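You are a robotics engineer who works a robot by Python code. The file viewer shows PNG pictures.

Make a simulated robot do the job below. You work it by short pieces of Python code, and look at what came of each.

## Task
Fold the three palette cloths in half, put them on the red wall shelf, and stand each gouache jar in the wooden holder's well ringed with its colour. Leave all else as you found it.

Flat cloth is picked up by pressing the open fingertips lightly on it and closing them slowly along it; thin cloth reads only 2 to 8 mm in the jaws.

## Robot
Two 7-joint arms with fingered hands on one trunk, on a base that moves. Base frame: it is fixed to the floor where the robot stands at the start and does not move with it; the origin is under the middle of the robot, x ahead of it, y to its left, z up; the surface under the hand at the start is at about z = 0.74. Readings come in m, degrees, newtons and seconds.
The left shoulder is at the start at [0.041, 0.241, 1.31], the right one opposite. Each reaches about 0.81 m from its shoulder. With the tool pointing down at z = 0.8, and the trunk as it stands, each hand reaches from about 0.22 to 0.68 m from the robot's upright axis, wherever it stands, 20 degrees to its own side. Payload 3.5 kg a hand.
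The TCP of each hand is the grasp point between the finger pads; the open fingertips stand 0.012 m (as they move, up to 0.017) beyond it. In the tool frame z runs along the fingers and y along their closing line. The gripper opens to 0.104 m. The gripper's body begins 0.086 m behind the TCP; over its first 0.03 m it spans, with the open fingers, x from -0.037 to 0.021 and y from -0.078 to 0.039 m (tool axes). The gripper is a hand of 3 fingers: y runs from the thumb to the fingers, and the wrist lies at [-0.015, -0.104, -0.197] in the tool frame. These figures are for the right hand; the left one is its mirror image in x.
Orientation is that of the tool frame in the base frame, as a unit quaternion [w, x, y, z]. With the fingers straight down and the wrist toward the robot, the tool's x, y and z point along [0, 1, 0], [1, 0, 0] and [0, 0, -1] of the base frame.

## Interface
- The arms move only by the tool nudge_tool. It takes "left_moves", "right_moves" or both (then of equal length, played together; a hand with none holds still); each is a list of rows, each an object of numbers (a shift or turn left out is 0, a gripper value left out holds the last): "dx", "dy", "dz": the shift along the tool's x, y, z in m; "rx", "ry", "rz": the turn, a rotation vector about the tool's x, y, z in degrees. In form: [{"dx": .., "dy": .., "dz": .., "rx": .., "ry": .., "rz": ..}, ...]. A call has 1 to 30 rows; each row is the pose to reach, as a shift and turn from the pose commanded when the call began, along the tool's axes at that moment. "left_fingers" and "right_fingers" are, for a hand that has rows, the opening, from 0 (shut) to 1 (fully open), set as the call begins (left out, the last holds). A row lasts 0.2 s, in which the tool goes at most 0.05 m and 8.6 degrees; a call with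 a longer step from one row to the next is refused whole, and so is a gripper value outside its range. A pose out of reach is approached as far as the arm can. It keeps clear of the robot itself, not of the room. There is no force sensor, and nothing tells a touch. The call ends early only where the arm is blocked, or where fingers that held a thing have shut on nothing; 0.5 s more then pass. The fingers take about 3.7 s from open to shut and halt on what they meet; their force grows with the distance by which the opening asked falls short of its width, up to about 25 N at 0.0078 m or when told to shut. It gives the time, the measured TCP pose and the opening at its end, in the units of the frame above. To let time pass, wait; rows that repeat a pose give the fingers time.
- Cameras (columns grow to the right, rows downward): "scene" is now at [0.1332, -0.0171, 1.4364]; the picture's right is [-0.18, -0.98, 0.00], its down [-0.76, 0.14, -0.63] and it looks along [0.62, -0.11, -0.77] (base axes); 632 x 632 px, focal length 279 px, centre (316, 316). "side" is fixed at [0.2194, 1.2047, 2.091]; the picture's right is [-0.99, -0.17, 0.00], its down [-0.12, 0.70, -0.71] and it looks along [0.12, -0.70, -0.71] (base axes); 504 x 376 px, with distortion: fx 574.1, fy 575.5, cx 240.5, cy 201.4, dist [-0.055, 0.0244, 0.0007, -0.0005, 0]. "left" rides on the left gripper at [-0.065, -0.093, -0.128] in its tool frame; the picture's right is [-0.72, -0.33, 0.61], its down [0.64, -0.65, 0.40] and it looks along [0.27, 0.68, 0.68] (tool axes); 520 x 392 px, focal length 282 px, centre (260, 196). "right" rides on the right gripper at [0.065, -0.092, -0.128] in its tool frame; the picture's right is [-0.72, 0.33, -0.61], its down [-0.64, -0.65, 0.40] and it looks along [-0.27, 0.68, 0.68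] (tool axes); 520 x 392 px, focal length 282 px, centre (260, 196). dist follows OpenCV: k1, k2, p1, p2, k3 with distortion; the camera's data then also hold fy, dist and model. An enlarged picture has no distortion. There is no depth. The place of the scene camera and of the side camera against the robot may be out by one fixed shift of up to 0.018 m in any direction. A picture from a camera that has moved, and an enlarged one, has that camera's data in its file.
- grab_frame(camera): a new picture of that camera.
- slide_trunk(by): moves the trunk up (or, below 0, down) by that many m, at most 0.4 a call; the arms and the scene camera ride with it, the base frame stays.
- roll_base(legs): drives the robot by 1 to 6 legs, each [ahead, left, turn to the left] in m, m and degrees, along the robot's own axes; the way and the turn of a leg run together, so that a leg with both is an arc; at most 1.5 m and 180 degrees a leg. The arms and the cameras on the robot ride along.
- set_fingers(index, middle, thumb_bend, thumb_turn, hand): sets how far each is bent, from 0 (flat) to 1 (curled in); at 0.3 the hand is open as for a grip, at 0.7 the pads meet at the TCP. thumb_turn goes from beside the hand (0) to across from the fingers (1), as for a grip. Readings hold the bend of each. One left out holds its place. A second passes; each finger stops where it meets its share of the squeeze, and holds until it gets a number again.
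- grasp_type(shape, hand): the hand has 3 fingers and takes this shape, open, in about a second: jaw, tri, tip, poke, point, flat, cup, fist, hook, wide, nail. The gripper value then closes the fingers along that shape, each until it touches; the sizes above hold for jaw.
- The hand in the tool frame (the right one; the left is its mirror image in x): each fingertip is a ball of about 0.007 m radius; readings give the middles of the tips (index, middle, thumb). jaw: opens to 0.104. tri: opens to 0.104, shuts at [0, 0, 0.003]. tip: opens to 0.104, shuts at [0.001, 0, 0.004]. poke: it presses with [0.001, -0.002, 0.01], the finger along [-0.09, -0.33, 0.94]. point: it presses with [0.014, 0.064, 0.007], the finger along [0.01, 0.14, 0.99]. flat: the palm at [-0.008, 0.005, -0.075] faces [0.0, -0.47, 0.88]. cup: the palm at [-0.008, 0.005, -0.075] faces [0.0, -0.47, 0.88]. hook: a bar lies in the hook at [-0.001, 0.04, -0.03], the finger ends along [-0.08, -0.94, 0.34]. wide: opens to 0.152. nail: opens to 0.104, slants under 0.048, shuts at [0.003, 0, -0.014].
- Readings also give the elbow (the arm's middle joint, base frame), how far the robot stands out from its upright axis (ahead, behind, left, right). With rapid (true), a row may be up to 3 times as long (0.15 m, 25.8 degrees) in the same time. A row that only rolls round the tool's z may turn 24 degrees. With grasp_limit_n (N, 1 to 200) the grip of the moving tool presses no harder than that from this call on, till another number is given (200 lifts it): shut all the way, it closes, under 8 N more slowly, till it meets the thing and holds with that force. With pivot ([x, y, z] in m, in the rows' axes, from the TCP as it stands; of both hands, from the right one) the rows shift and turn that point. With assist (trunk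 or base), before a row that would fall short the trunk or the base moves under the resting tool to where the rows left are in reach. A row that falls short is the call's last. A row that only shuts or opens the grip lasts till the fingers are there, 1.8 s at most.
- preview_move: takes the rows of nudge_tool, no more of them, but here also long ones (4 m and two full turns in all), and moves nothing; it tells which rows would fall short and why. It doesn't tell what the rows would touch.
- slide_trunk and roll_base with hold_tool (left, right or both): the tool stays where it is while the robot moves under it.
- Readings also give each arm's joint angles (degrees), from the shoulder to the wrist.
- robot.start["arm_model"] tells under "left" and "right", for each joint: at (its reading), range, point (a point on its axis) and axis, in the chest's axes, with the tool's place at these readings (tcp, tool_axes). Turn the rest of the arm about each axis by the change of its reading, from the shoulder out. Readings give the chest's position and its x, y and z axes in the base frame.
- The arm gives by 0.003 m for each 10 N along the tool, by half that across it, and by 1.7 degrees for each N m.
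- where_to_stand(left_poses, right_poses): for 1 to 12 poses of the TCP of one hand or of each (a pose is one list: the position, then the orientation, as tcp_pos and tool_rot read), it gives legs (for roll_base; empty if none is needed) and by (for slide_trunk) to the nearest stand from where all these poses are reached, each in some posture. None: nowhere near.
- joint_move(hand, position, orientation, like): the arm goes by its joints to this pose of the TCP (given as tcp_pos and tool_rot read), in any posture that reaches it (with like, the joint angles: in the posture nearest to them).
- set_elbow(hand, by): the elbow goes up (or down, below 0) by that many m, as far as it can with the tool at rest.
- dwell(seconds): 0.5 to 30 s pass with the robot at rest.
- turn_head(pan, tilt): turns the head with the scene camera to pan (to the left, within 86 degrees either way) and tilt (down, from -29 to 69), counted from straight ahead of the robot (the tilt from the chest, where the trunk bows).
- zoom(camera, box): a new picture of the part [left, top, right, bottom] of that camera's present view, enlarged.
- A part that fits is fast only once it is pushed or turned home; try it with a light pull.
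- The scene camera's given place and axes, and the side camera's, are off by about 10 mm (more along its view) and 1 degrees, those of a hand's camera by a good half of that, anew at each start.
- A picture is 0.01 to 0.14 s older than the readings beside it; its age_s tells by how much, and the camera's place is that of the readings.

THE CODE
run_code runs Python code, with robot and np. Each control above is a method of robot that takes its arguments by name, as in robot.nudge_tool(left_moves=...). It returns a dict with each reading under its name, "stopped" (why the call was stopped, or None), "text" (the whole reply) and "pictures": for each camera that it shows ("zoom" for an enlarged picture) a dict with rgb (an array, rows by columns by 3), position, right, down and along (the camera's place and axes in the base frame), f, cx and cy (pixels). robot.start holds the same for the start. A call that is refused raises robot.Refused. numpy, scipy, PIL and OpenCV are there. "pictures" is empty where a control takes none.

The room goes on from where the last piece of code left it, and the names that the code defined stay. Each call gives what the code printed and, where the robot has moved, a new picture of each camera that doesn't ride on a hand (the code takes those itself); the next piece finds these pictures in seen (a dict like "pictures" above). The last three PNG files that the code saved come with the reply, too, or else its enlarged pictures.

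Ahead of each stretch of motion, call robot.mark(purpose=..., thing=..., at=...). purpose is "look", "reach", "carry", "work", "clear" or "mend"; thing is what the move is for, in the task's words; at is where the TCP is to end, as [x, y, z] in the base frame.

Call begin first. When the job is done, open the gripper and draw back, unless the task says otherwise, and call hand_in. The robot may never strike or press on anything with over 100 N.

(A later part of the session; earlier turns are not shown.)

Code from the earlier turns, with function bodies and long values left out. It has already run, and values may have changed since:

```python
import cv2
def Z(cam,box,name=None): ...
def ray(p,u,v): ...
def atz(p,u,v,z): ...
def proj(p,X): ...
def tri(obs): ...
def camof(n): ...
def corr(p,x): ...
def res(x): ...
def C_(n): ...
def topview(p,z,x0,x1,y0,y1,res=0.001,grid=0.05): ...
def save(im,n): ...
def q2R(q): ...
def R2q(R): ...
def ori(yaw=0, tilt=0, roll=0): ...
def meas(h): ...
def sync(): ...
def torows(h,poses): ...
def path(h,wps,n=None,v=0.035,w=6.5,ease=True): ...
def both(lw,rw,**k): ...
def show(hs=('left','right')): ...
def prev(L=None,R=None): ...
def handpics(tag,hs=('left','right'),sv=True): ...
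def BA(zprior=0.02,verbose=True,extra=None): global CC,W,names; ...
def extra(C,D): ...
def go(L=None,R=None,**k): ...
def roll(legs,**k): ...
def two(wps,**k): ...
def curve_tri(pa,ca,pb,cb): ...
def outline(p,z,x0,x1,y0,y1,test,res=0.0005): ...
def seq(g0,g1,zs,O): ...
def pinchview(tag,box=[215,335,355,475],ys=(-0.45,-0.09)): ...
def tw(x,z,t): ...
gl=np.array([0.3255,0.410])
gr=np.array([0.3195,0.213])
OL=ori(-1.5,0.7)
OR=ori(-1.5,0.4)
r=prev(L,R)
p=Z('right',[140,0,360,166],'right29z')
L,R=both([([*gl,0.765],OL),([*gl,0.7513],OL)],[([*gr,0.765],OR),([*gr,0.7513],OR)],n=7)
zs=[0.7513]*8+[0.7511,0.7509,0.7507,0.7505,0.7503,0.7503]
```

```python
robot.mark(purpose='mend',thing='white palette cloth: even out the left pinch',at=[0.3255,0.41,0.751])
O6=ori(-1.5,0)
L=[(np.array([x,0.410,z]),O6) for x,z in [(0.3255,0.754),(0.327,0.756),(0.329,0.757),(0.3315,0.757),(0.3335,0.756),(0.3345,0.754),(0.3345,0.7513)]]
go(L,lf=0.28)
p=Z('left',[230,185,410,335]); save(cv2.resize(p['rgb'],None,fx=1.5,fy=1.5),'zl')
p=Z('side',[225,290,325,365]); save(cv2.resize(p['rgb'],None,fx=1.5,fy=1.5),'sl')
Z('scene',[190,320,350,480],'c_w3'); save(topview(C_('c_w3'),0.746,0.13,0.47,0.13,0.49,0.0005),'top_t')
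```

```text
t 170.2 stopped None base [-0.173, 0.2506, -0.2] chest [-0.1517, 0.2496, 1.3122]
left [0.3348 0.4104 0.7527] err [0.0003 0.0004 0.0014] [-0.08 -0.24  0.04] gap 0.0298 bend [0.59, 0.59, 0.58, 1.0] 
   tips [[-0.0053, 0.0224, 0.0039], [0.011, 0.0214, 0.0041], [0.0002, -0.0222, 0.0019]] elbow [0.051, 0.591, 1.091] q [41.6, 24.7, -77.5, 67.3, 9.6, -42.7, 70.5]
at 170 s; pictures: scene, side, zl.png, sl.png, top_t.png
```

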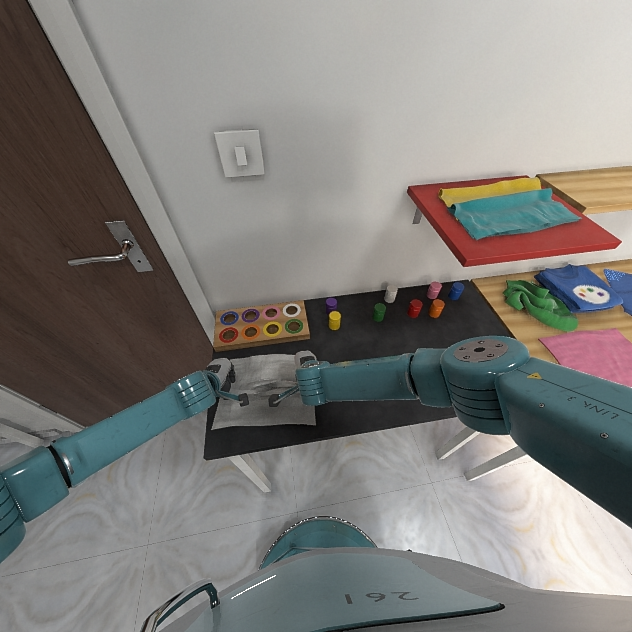

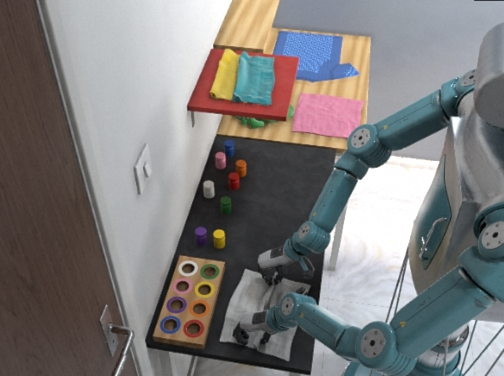

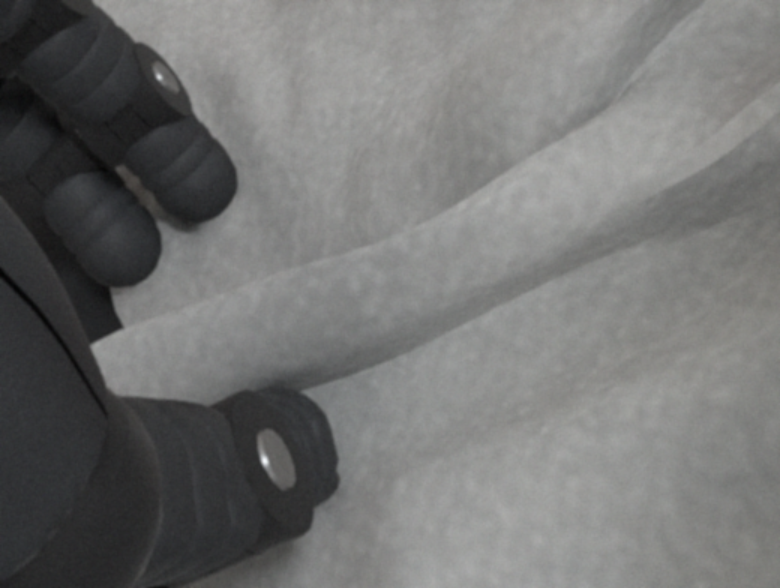

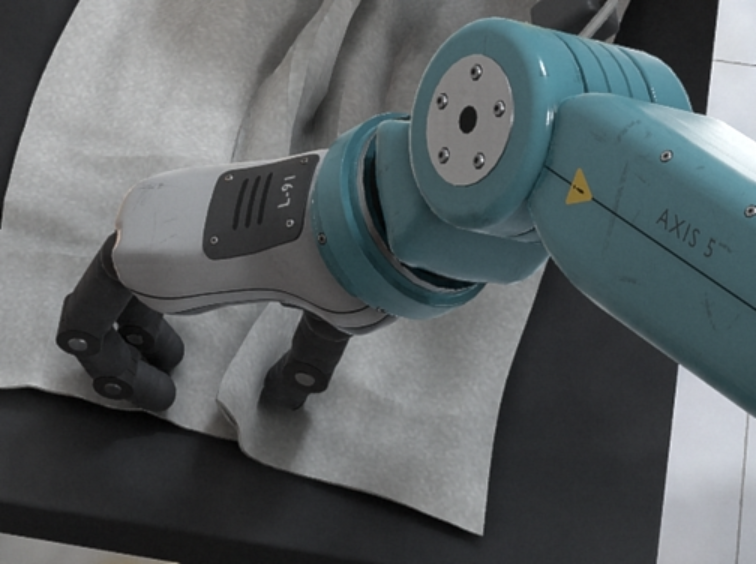

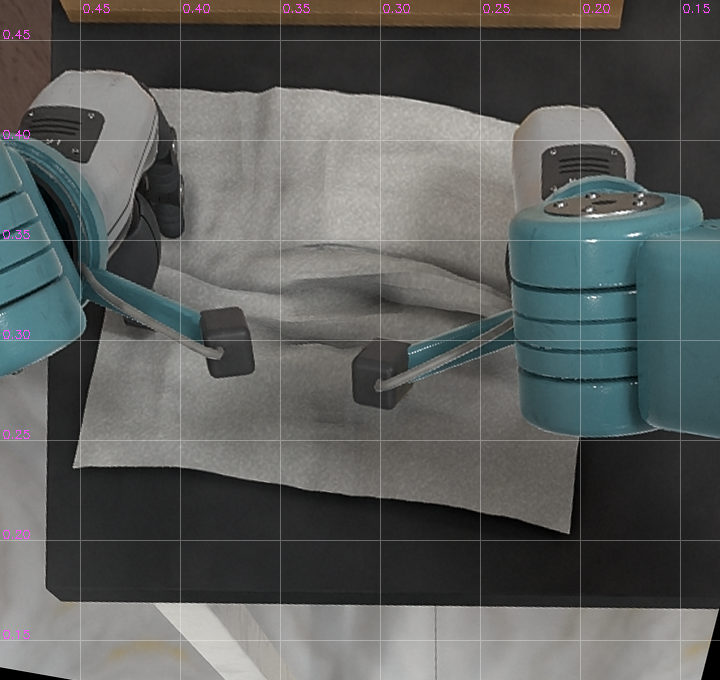

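```python
robot.mark(purpose='work',thing='white palette cloth: pinch the midline and fold it in half',at=[0.3245,0.41,0.751])
L=[(np.array([x,0.410,z]),O6) for x,z in [(0.333,0.7513),(0.331,0.7513),(0.329,0.7513),(0.327,0.7513),(0.3255,0.7512),(0.3245,0.7511),(0.3245,0.751)]]
go(L,lf=0)
p=Z('left',[230,185,410,335]); save(cv2.resize(p['rgb'],None,fx=1.5,fy=1.5),'zl')
p=Z('side',[215,290,315,365]); save(cv2.resize(p['rgb'],None,fx=1.5,fy=1.5),'sl')
Z('scene',[190,320,350,480],'c_w3'); save(topview(C_('c_w3'),0.746,0.13,0.47,0.13,0.49,0.0005),'top_t')
```

```text
t 172.1 stopped None base [-0.1731, 0.2506, -0.2] chest [-0.152, 0.2495, 1.3122]
left [0.3236 0.4102 0.7535] err [-0.0009  0.0002  0.0025] [-0.24 -0.08 -0.12] gap 0.0044 bend [0.65, 0.61, 0.7, 1.0] 
   tips [[-0.0059, 0.0117, 0.0043], [0.0109, 0.0191, 0.0036], [0.0004, -0.0059, 0.004]] elbow [0.045, 0.598, 1.089] q [40.4, 26.2, -77.2, 70.6, 8.4, -44.3, 71.5]
at 173 s; pictures: scene, side, zl.png, sl.png, top_t.png
```

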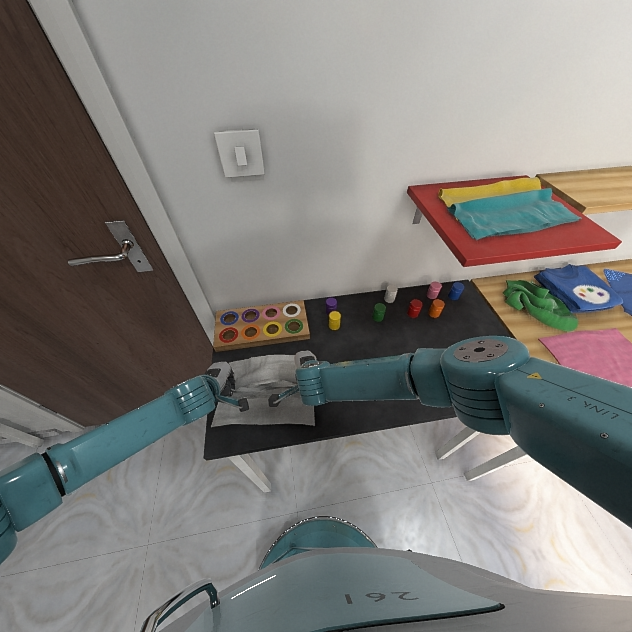

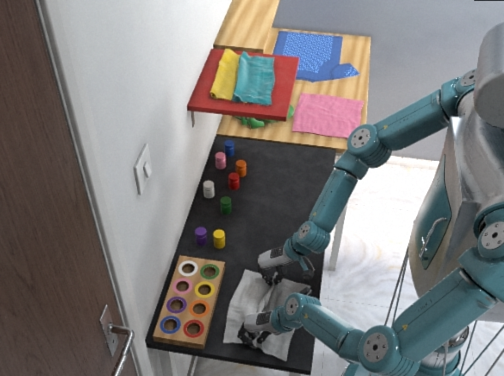

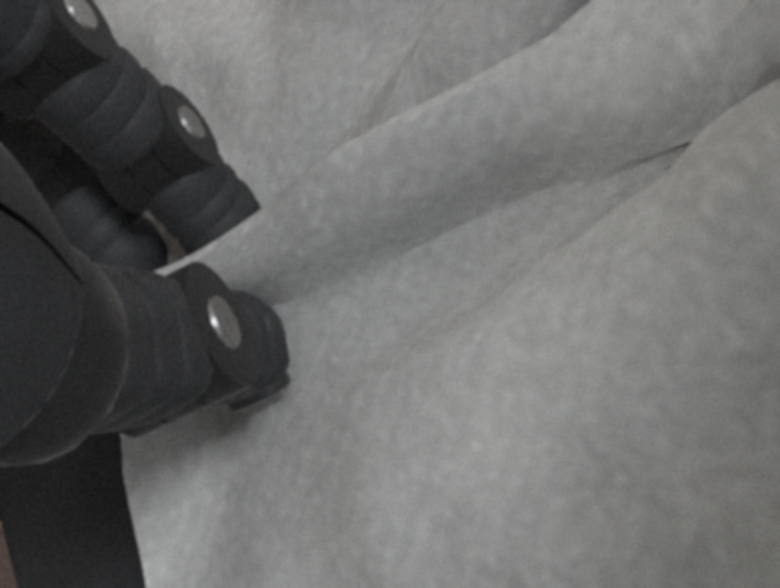

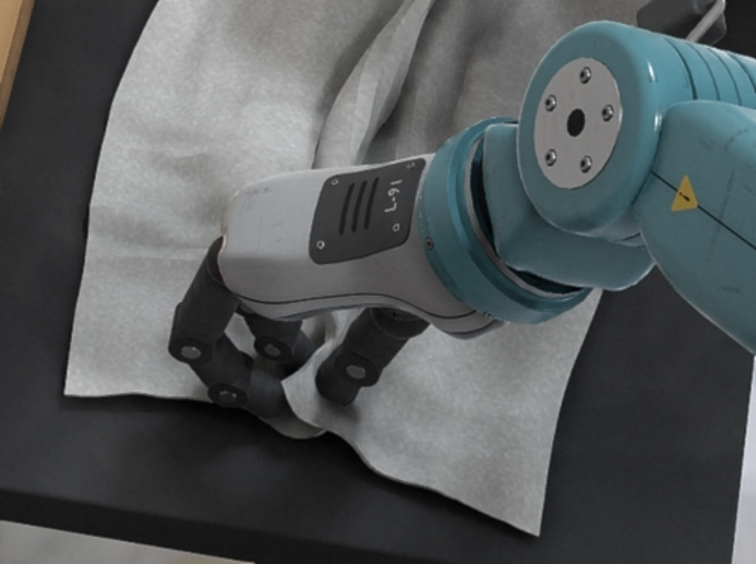

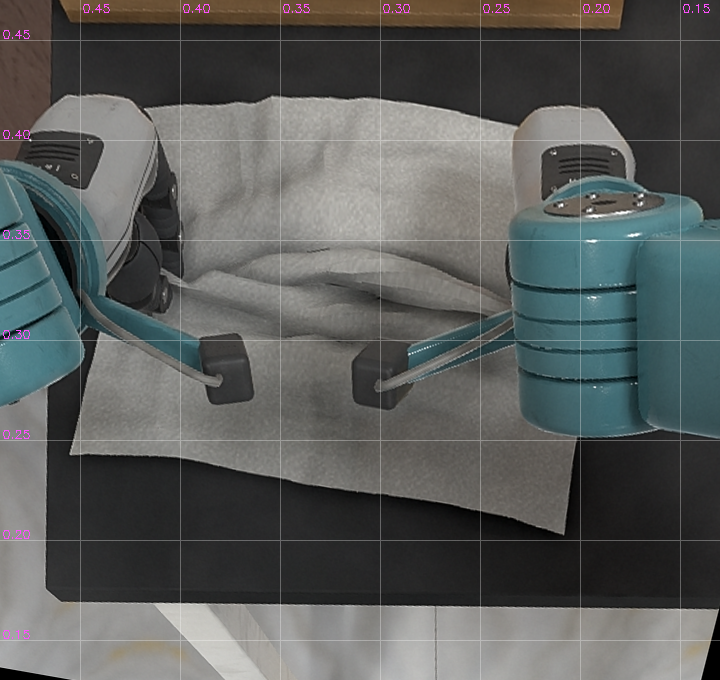

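```python
robot.mark(purpose='work',thing='white palette cloth: lift by the midline so it folds in half',at=[0.28,0.41,0.91])
O=ori(0,2)
L=[(np.array([0.3245,0.41,z]),O6) for z in (0.753,0.755,0.757)]; R=[(np.array([*gr,z]),OR) for z in (0.752,0.754,0.757)]
go(L,R,lf=0,rf=0)
L,R=both([([0.318,0.41,0.80],O),([0.262,0.409,0.92],O)],[([0.317,0.213,0.80],O),([0.265,0.213,0.92],O)],v=0.02)
go(L,R)
handpics('30')
p=Z('side',[240,260,350,370]); save(cv2.resize(p['rgb'],None,fx=1.5,fy=1.5,interpolation=cv2.INTER_CUBIC),'sl')
```

```text
t 173.5 stopped None base [-0.173, 0.2506, -0.2] chest [-0.1509, 0.2496, 1.312]
left [0.3243 0.4107 0.757 ] err [-0.0002  0.0007  0.    ] [-0.16  0.    0.04] gap 0.0028 bend [0.67, 0.65, 0.7, 1.0] 
   tips [[-0.0072, 0.0098, 0.004], [0.0115, 0.0157, 0.003], [0.0004, -0.0015, 0.0027]] elbow [0.048, 0.601, 1.093] q [41.6, 26.9, -78.9, 71.7, 9.0, -44.9, 72.7]
right [0.3197 0.2135 0.7571] err [0.0002 0.0005 0.0001] [-0.24 -0.    0.04] gap 0.0014 bend [0.72, 0.72, 0.63, 1.0] 
   tips [[0.007, -0.0015, 0.0026], [-0.0105, -0.0014, 0.002], [0.0006, -0.0138, 0.002]] elbow [0.102, 0.004, 1.118] q [55.3, 6.1, -105.8, 59.3, 16.1, -51.6, 96.7]
t 176.4 stopped None base [-0.173, 0.2506, -0.2] chest [-0.1509, 0.2496, 1.3121]
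left [0.2617 0.4103 0.9203] err [-0.0003  0.0013  0.0003] [-0.16  0.22 -0.16] gap 0.0032 bend [0.67, 0.66, 0.7, 1.0] 
   tips [[-0.0072, 0.0098, 0.004], [0.0112, 0.0142, 0.0016], [0.0002, -0.003, 0.0028]] elbow [0.032, 0.678, 1.138] q [44.4, 43.7, -73.3, 117.7, 14.1, -76.1, 74.3]
right [0.2654 0.2129 0.9205] err [ 0.0004 -0.0001  0.0005] [ 0.    0.22 -0.16] gap 0.0012 bend [0.72, 0.72, 0.63, 1.0] 
   tips [[0.007, -0.0015, 0.0026], [-0.0105, -0.0014, 0.002], [0.0006, -0.0138, 0.002]] elbow [0.131, -0.072, 1.183] q [68.5, 20.8, -101.1, 106.0, 22.2, -81.4, 97.6]
at 177 s; pictures: scene, side, left30.png, right30.png, sl.png
```

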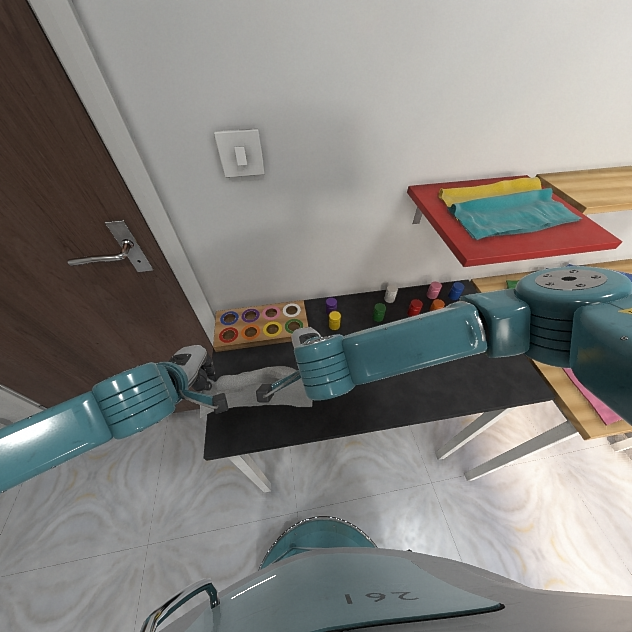

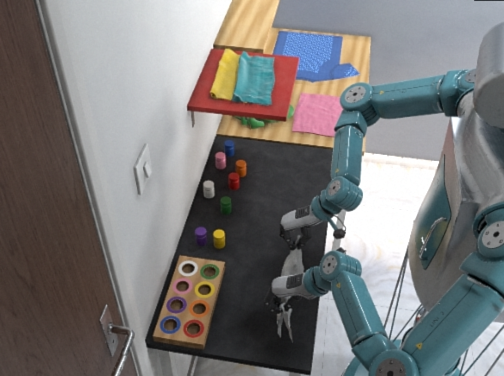

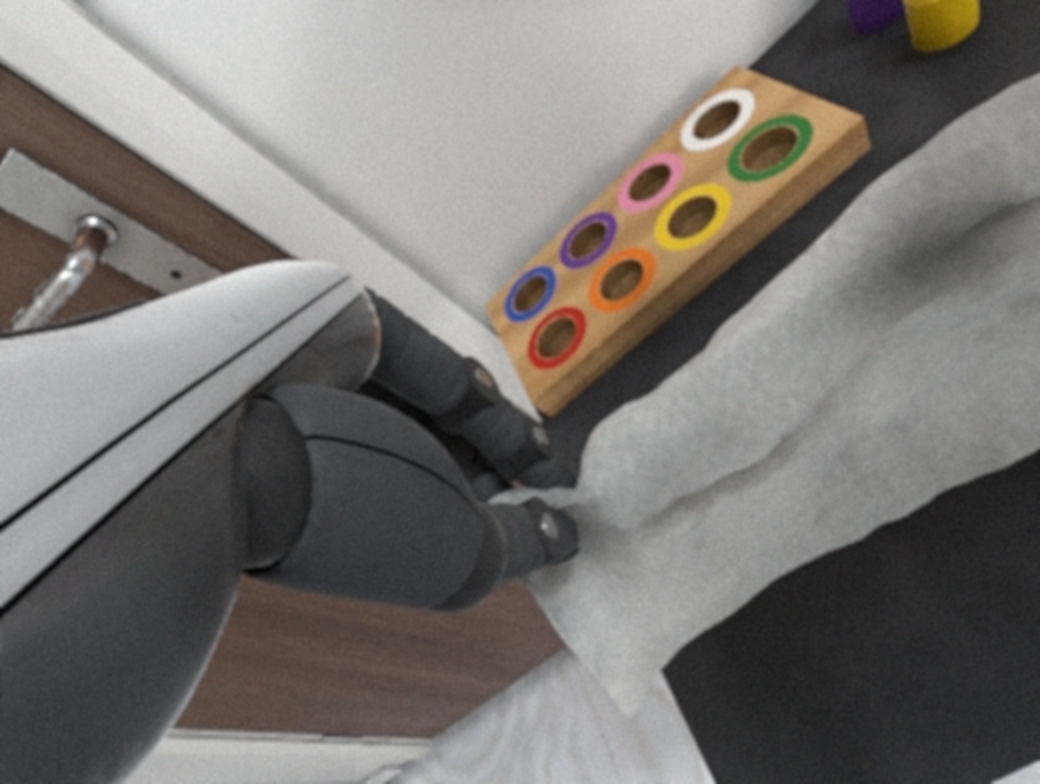

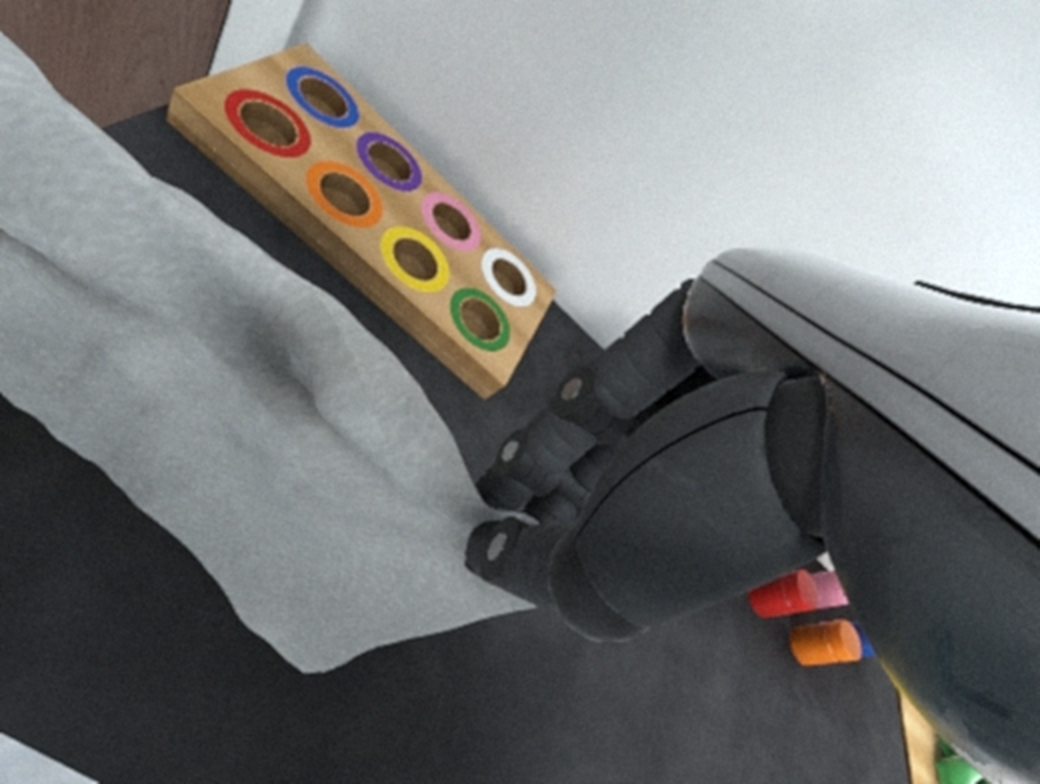

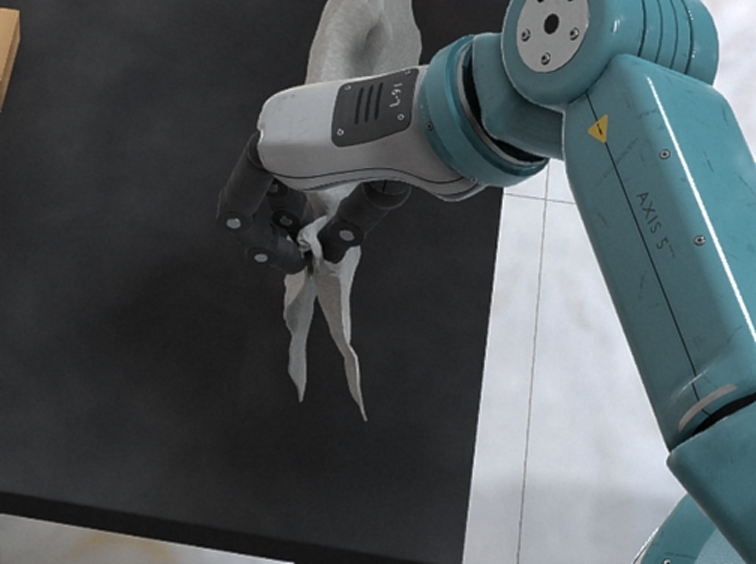

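```python
p=Z('left',[230,20,450,215],'left30z'); p['tcp']=meas('left')
p=Z('right',[70,10,300,205],'right30z'); p['tcp']=meas('right')
robot.mark(purpose='carry',thing='folded white palette cloth to the red wall shelf',at=[0.445,-0.162,1.135])
roll([[0,-0.55,0]])
yl,yr=-0.161,-0.358
def tw(x,z,t): return ([x-0.004,yl,z],ori(0,t,0)),([x+0.004,yr,z],ori(0,t,0))
L,R=two([(0.262,1.05,7),(0.275,1.18,11)],v=0.035)
r=prev(L,R)
if 'every row is in reach' in r['text']:
    go(L,R)
    p=Z('scene',[90,170,370,370],'c_lay'); save(p['rgb'],'cl')
    p=Z('side',[235,40,345,130],'s_lay'); save(cv2.resize(p['rgb'],None,fx=1.5,fy=1.5,interpolation=cv2.INTER_CUBIC),'sl')
```

```text
t 180.4 stopped None base [-0.1749, -0.3042, -0.8] chest [-0.1545, -0.3063, 1.3121]
left [ 0.2601 -0.1504  0.9201] err [0. 0. 0.] [0. 0. 0.] gap 0.0032 bend [0.67, 0.66, 0.7, 1.0] 
   tips [[-0.0072, 0.0098, 0.004], [0.0112, 0.0142, 0.0016], [0.0002, -0.003, 0.0028]] elbow [0.033, 0.12, 1.138] q [44.5, 43.6, -73.3, 117.7, 14.1, -76.1, 74.2]
right [ 0.2613 -0.3476  0.9202] err [0. 0. 0.] [0. 0. 0.] gap 0.0012 bend [0.72, 0.72, 0.63, 1.0] 
   tips [[0.007, -0.0015, 0.0026], [-0.0105, -0.0014, 0.002], [0.0006, -0.0138, 0.002]] elbow [0.124, -0.632, 1.183] q [68.5, 20.8, -101.1, 106.0, 22.2, -81.3, 97.6]
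every row is in reach
left fingertips at the last pose, as now bent (base frame): [[0.281, -0.168, 1.178], [0.285, -0.15, 1.181], [0.269, -0.161, 1.178]]
right fingertips at the last pose, as now bent (base frame): [[0.277, -0.352, 1.176], [0.277, -0.369, 1.177], [0.265, -0.359, 1.175]]
t 183.7 stopped None base [-0.1749, -0.3047, -0.8] chest [-0.1545, -0.3073, 1.3121]
left [ 0.2707 -0.1622  1.1801] err [-0.0003 -0.0012  0.0001] [0.   0.13 0.  ] gap 0.0032 bend [0.67, 0.66, 0.7, 1.0] 
   tips [[-0.0072, 0.0098, 0.004], [0.0112, 0.0142, 0.0016], [0.0002, -0.003, 0.0028]] elbow [0.106, 0.108, 1.242] q [73.3, 40.6, -58.0, 134.5, 41.5, -106.2, 72.5]
right [ 0.2784 -0.3583  1.1802] err [-0.0006 -0.0003  0.0002] [0.32 0.13 0.03] gap 0.0012 bend [0.72, 0.72, 0.63, 1.0] 
   tips [[0.007, -0.0015, 0.0026], [-0.0105, -0.0014, 0.002], [0.0006, -0.0138, 0.002]] elbow [0.147, -0.651, 1.313] q [92.7, 24.5, -80.5, 122.7, 46.1, -100.9, 89.3]
at 184 s; pictures: scene, side, cl.png, sl.png
```

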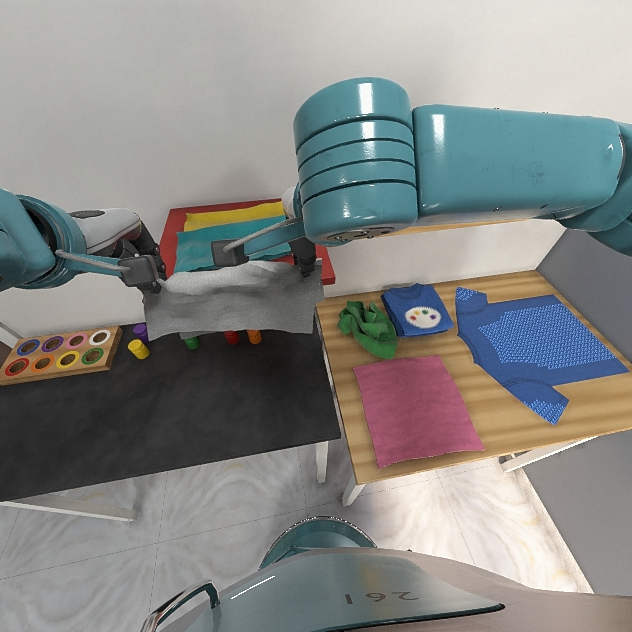

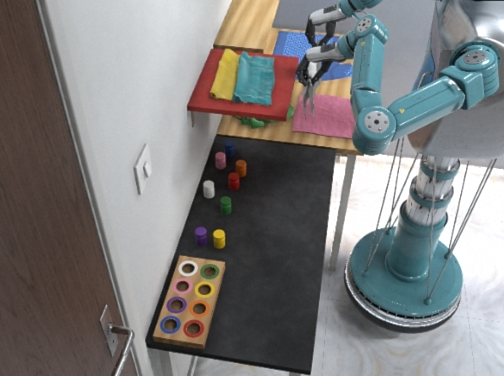

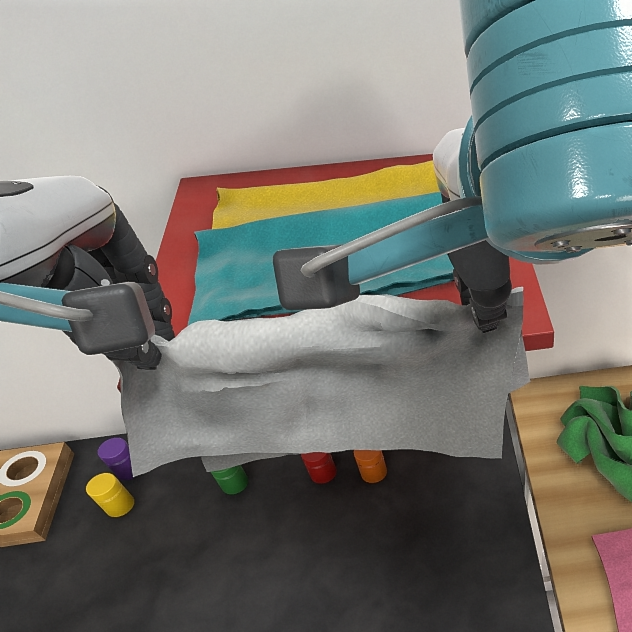

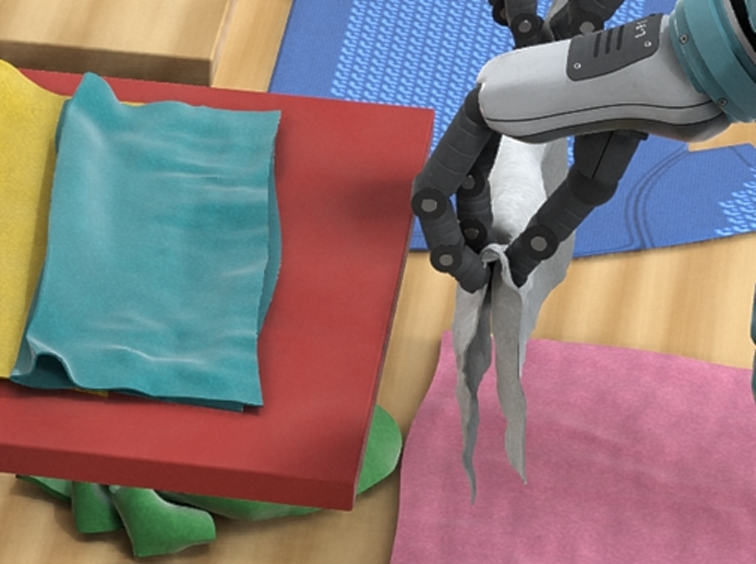

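```python
print('near L',tri([(C_('c_lay'),133,475),(C_('s_lay'),526/1.5,485/1.5)]))
print('far L',tri([(C_('c_lay'),208,472),(C_('s_lay'),474/1.5,503/1.5)]))
handpics('31')
p=Z('scene',[130,230,340,360],'c_lay2'); save(np.clip((p['rgb']/255.)**0.9*255,0,255).astype('u1'),'cl')
```

```text
near L (array([ 0.2515, -0.12  ,  1.094 ]), [0.0005, 0.0005])
far L (array([ 0.2748, -0.151 ,  1.057 ]), [0.0, 0.0])
at 184 s; pictures: left31.png, right31.png, cl.png
```

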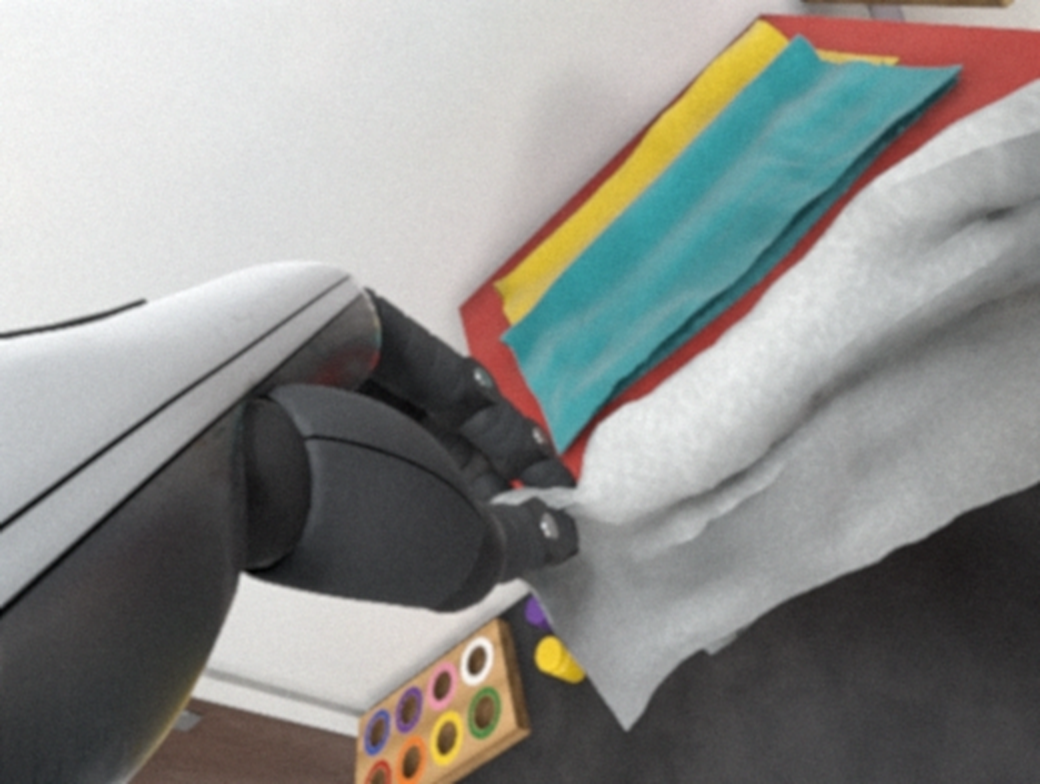

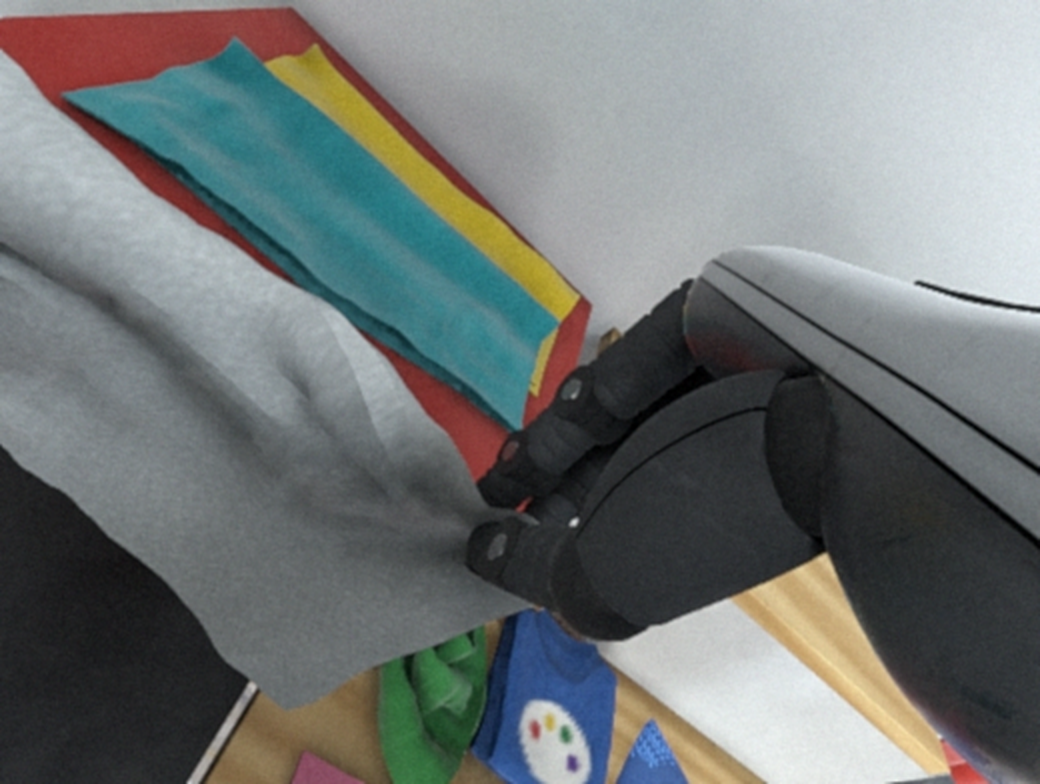

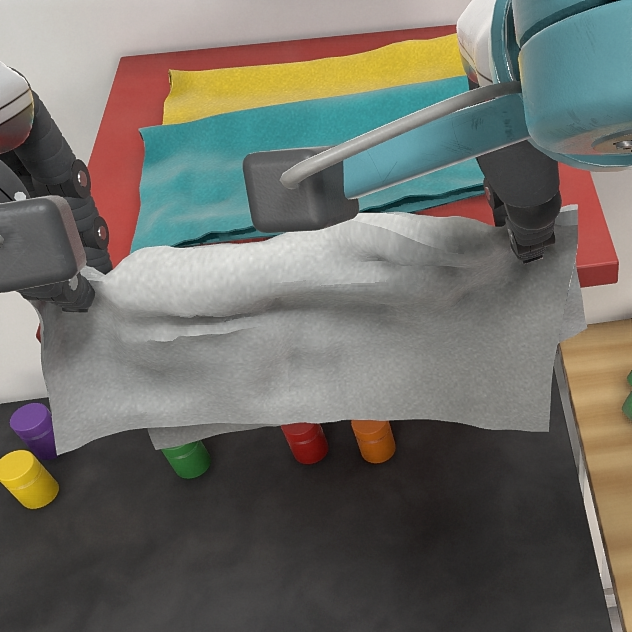

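```python
robot.mark(purpose='mend',thing='white palette cloth: far half slipped in the left pinch',at=[0.287,-0.161,0.753])
O=ori(0,1)
L,R=both([([0.255,yl,1.05],ori(0,7)),([0.275,yl,0.94],ori(0,3)),([0.312,yl-0.002,0.878],O)],[([0.262,yr,1.05],ori(0,7)),([0.268,yr,0.94],ori(0,3)),([0.278,yr+0.002,0.872],O)],v=0.03)
L2,R2=L,R
r=prev(L,R)
go(L,R,quiet=True)
L,R=both([([0.309,yl-0.002,0.864],O),([0.284,yl,0.829],O),([0.285,yl,0.80],O)],[([0.280,yr+0.002,0.858],O),([0.298,yr,0.831],O),([0.297,yr,0.80],O)],n=14,v=0.01)
go(L,R)
Z('scene',[195,335,355,495],'c_w4'); save(topview(C_('c_w4'),0.746,0.13,0.47,-0.45,-0.09,0.0005),'top_t')
p=Z('side',[245,135,345,215]); save(cv2.resize(p['rgb'],None,fx=2,fy=2,interpolation=cv2.INTER_CUBIC),'sl')
handpics('32',['right'])
```

```text
every row is in reach
left fingertips at the last pose, as now bent (base frame): [[0.322, -0.17, 0.874], [0.326, -0.152, 0.876], [0.31, -0.163, 0.876]]
right fingertips at the last pose, as now bent (base frame): [[0.276, -0.349, 0.869], [0.276, -0.366, 0.87], [0.264, -0.356, 0.87]]
t 190.5 stopped None base [-0.1749, -0.3047, -0.8] chest [-0.1547, -0.3073, 1.3125]
left [ 0.2849 -0.1619  0.8004] err [-0.0001 -0.0009  0.0004] [-0.   -0.13  0.16] gap 0.0032 bend [0.67, 0.66, 0.7, 1.0] 
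   tips [[-0.0072, 0.0098, 0.004], [0.0112, 0.0142, 0.0016], [0.0002, -0.003, 0.0028]] elbow [0.037, 0.071, 1.101] q [40.7, 33.0, -80.0, 90.8, 5.4, -58.7, 79.3]
right [ 0.2967 -0.3577  0.7994] err [-0.0003  0.0003 -0.0006] [ 0.33  0.03 -0.16] gap 0.0012 bend [0.72, 0.72, 0.63, 1.0] 
   tips [[0.007, -0.0015, 0.0026], [-0.0105, -0.0014, 0.002], [0.0006, -0.0138, 0.002]] elbow [0.103, -0.6, 1.135] q [58.6, 14.5, -104.9, 78.0, 15.0, -59.9, 97.0]
at 191 s; pictures: scene, side, top_t.png, sl.png, right32.png
```

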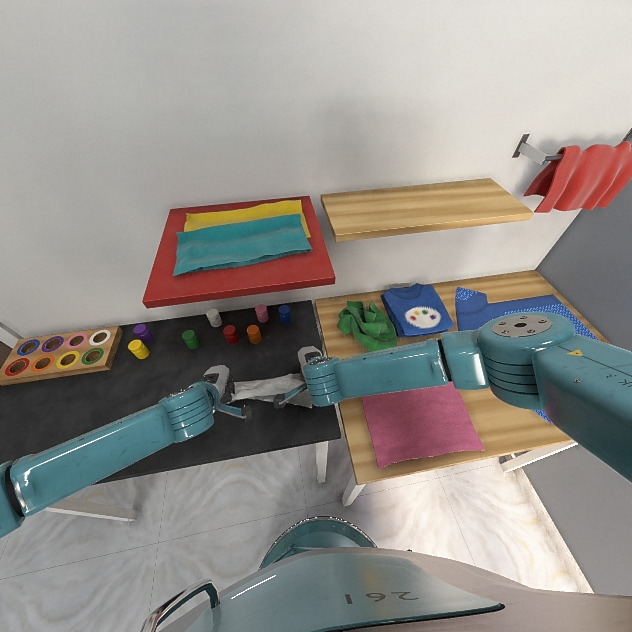

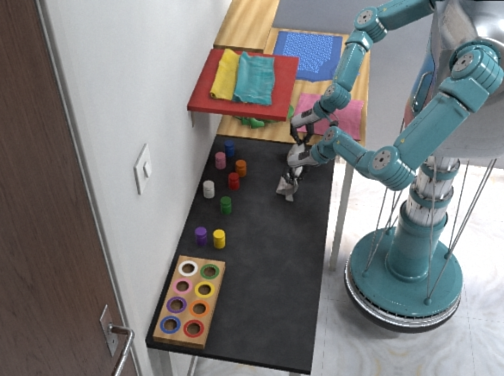

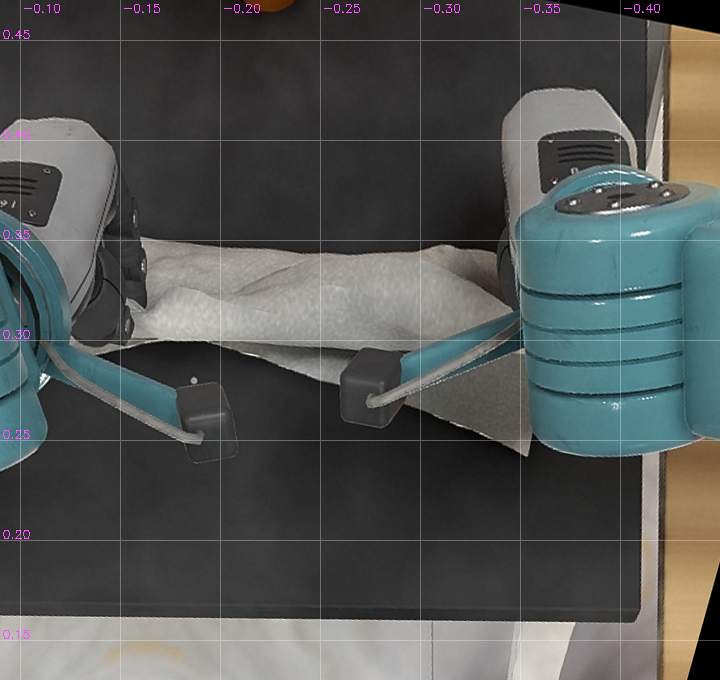

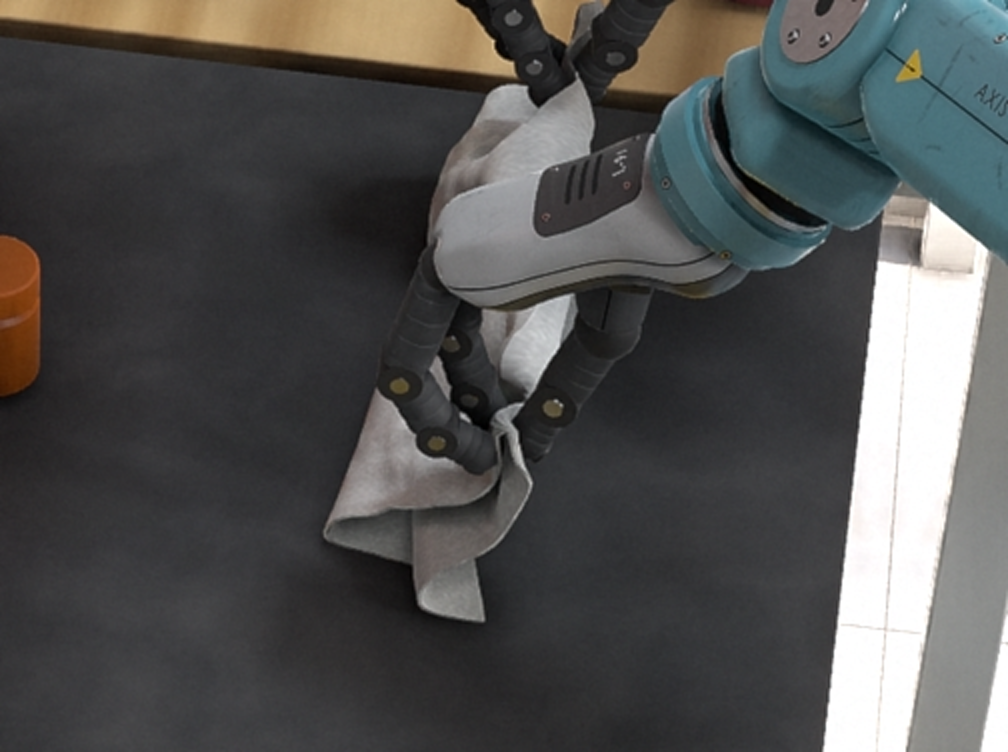

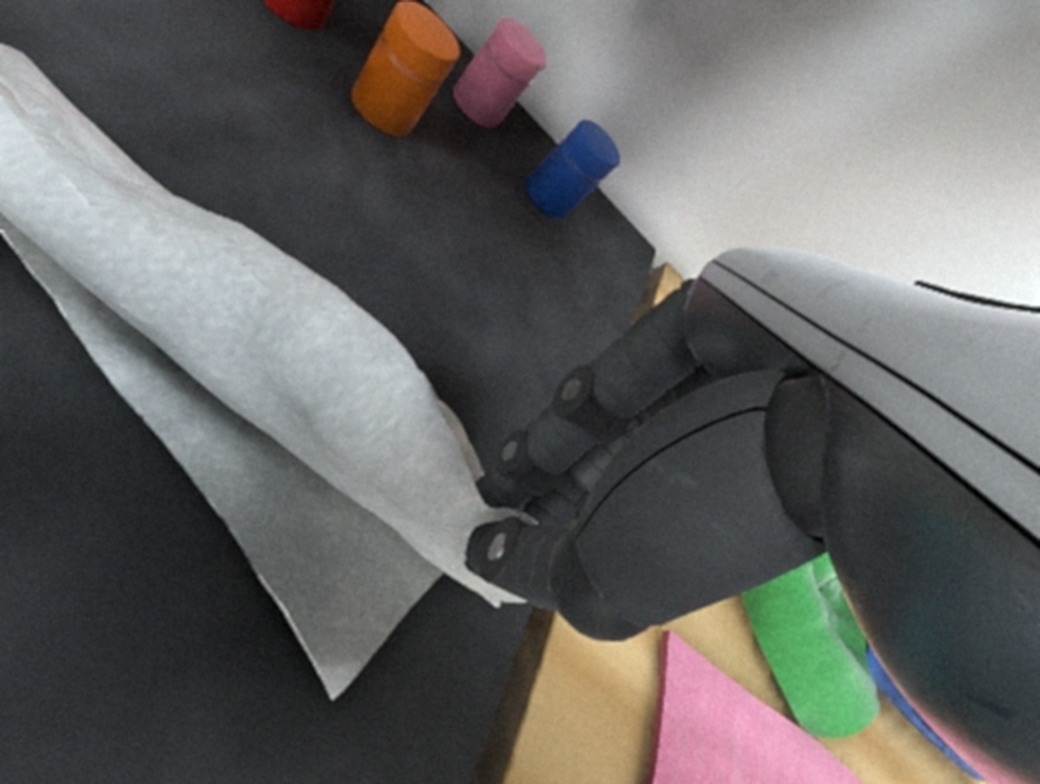

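```python
robot.mark(purpose='carry',thing='folded white palette cloth to the red wall shelf',at=[0.44,-0.163,1.132])
yl,yr=-0.143,-0.340
L,R=both([([0.275,-0.16,0.90],ori(0,2)),([0.254,-0.155,1.05],ori(0,7)),([0.272,-0.148,1.19],ori(0,11)),([0.30,-0.145,1.238],ori(0,11)),([0.350,yl,1.24],ori(0,6))],
         [([0.285,-0.357,0.90],ori(0,2)),([0.262,-0.352,1.05],ori(0,7)),([0.282,-0.345,1.19],ori(0,11)),([0.312,-0.342,1.238],ori(0,11)),([0.363,yr,1.236],ori(0,6))],v=0.03)
print(len(L)); r=prev(L,R)
if 'every row is in reach' in r['text']:
    go(L,R)
    p=Z('scene',[110,140,350,340],'c_lay'); save(p['rgb'],'cl')
    p=Z('side',[215,30,325,125],'s_lay'); save(cv2.resize(p['rgb'],None,fx=1.5,fy=1.5,interpolation=cv2.INTER_CUBIC),'sl')
    handpics('33',['right'])
```

```text
22
every row is in reach
left fingertips at the last pose, as now bent (base frame): [[0.36, -0.15, 1.237], [0.364, -0.132, 1.24], [0.348, -0.143, 1.238]]
right fingertips at the last pose, as now bent (base frame): [[0.361, -0.334, 1.233], [0.361, -0.351, 1.234], [0.349, -0.341, 1.232]]
t 195.8 stopped None base [-0.1749, -0.3047, -0.8] chest [-0.1546, -0.3072, 1.3121]
left [ 0.3498 -0.1439  1.24  ] err [-0.0002 -0.0009  0.    ] [-0.16 -0.32 -0.01] gap 0.0032 bend [0.67, 0.66, 0.7, 1.0] 
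   tips [[-0.0072, 0.0098, 0.004], [0.0112, 0.0142, 0.0016], [0.0002, -0.003, 0.0028]] elbow [0.123, 0.095, 1.289] q [84.9, 37.7, -56.7, 110.5, 52.1, -99.5, 58.2]
right [ 0.3632 -0.3408  1.2357] err [ 0.0002 -0.0008 -0.0003] [ 0.16 -0.16  0.01] gap 0.0012 bend [0.72, 0.72, 0.63, 1.0] 
   tips [[0.007, -0.0015, 0.0026], [-0.0105, -0.0014, 0.002], [0.0006, -0.0138, 0.002]] elbow [0.157, -0.613, 1.343] q [98.1, 16.9, -75.3, 94.6, 53.9, -93.6, 71.1]
at 196 s; pictures: scene, side, cl.png, sl.png, right33.png
```

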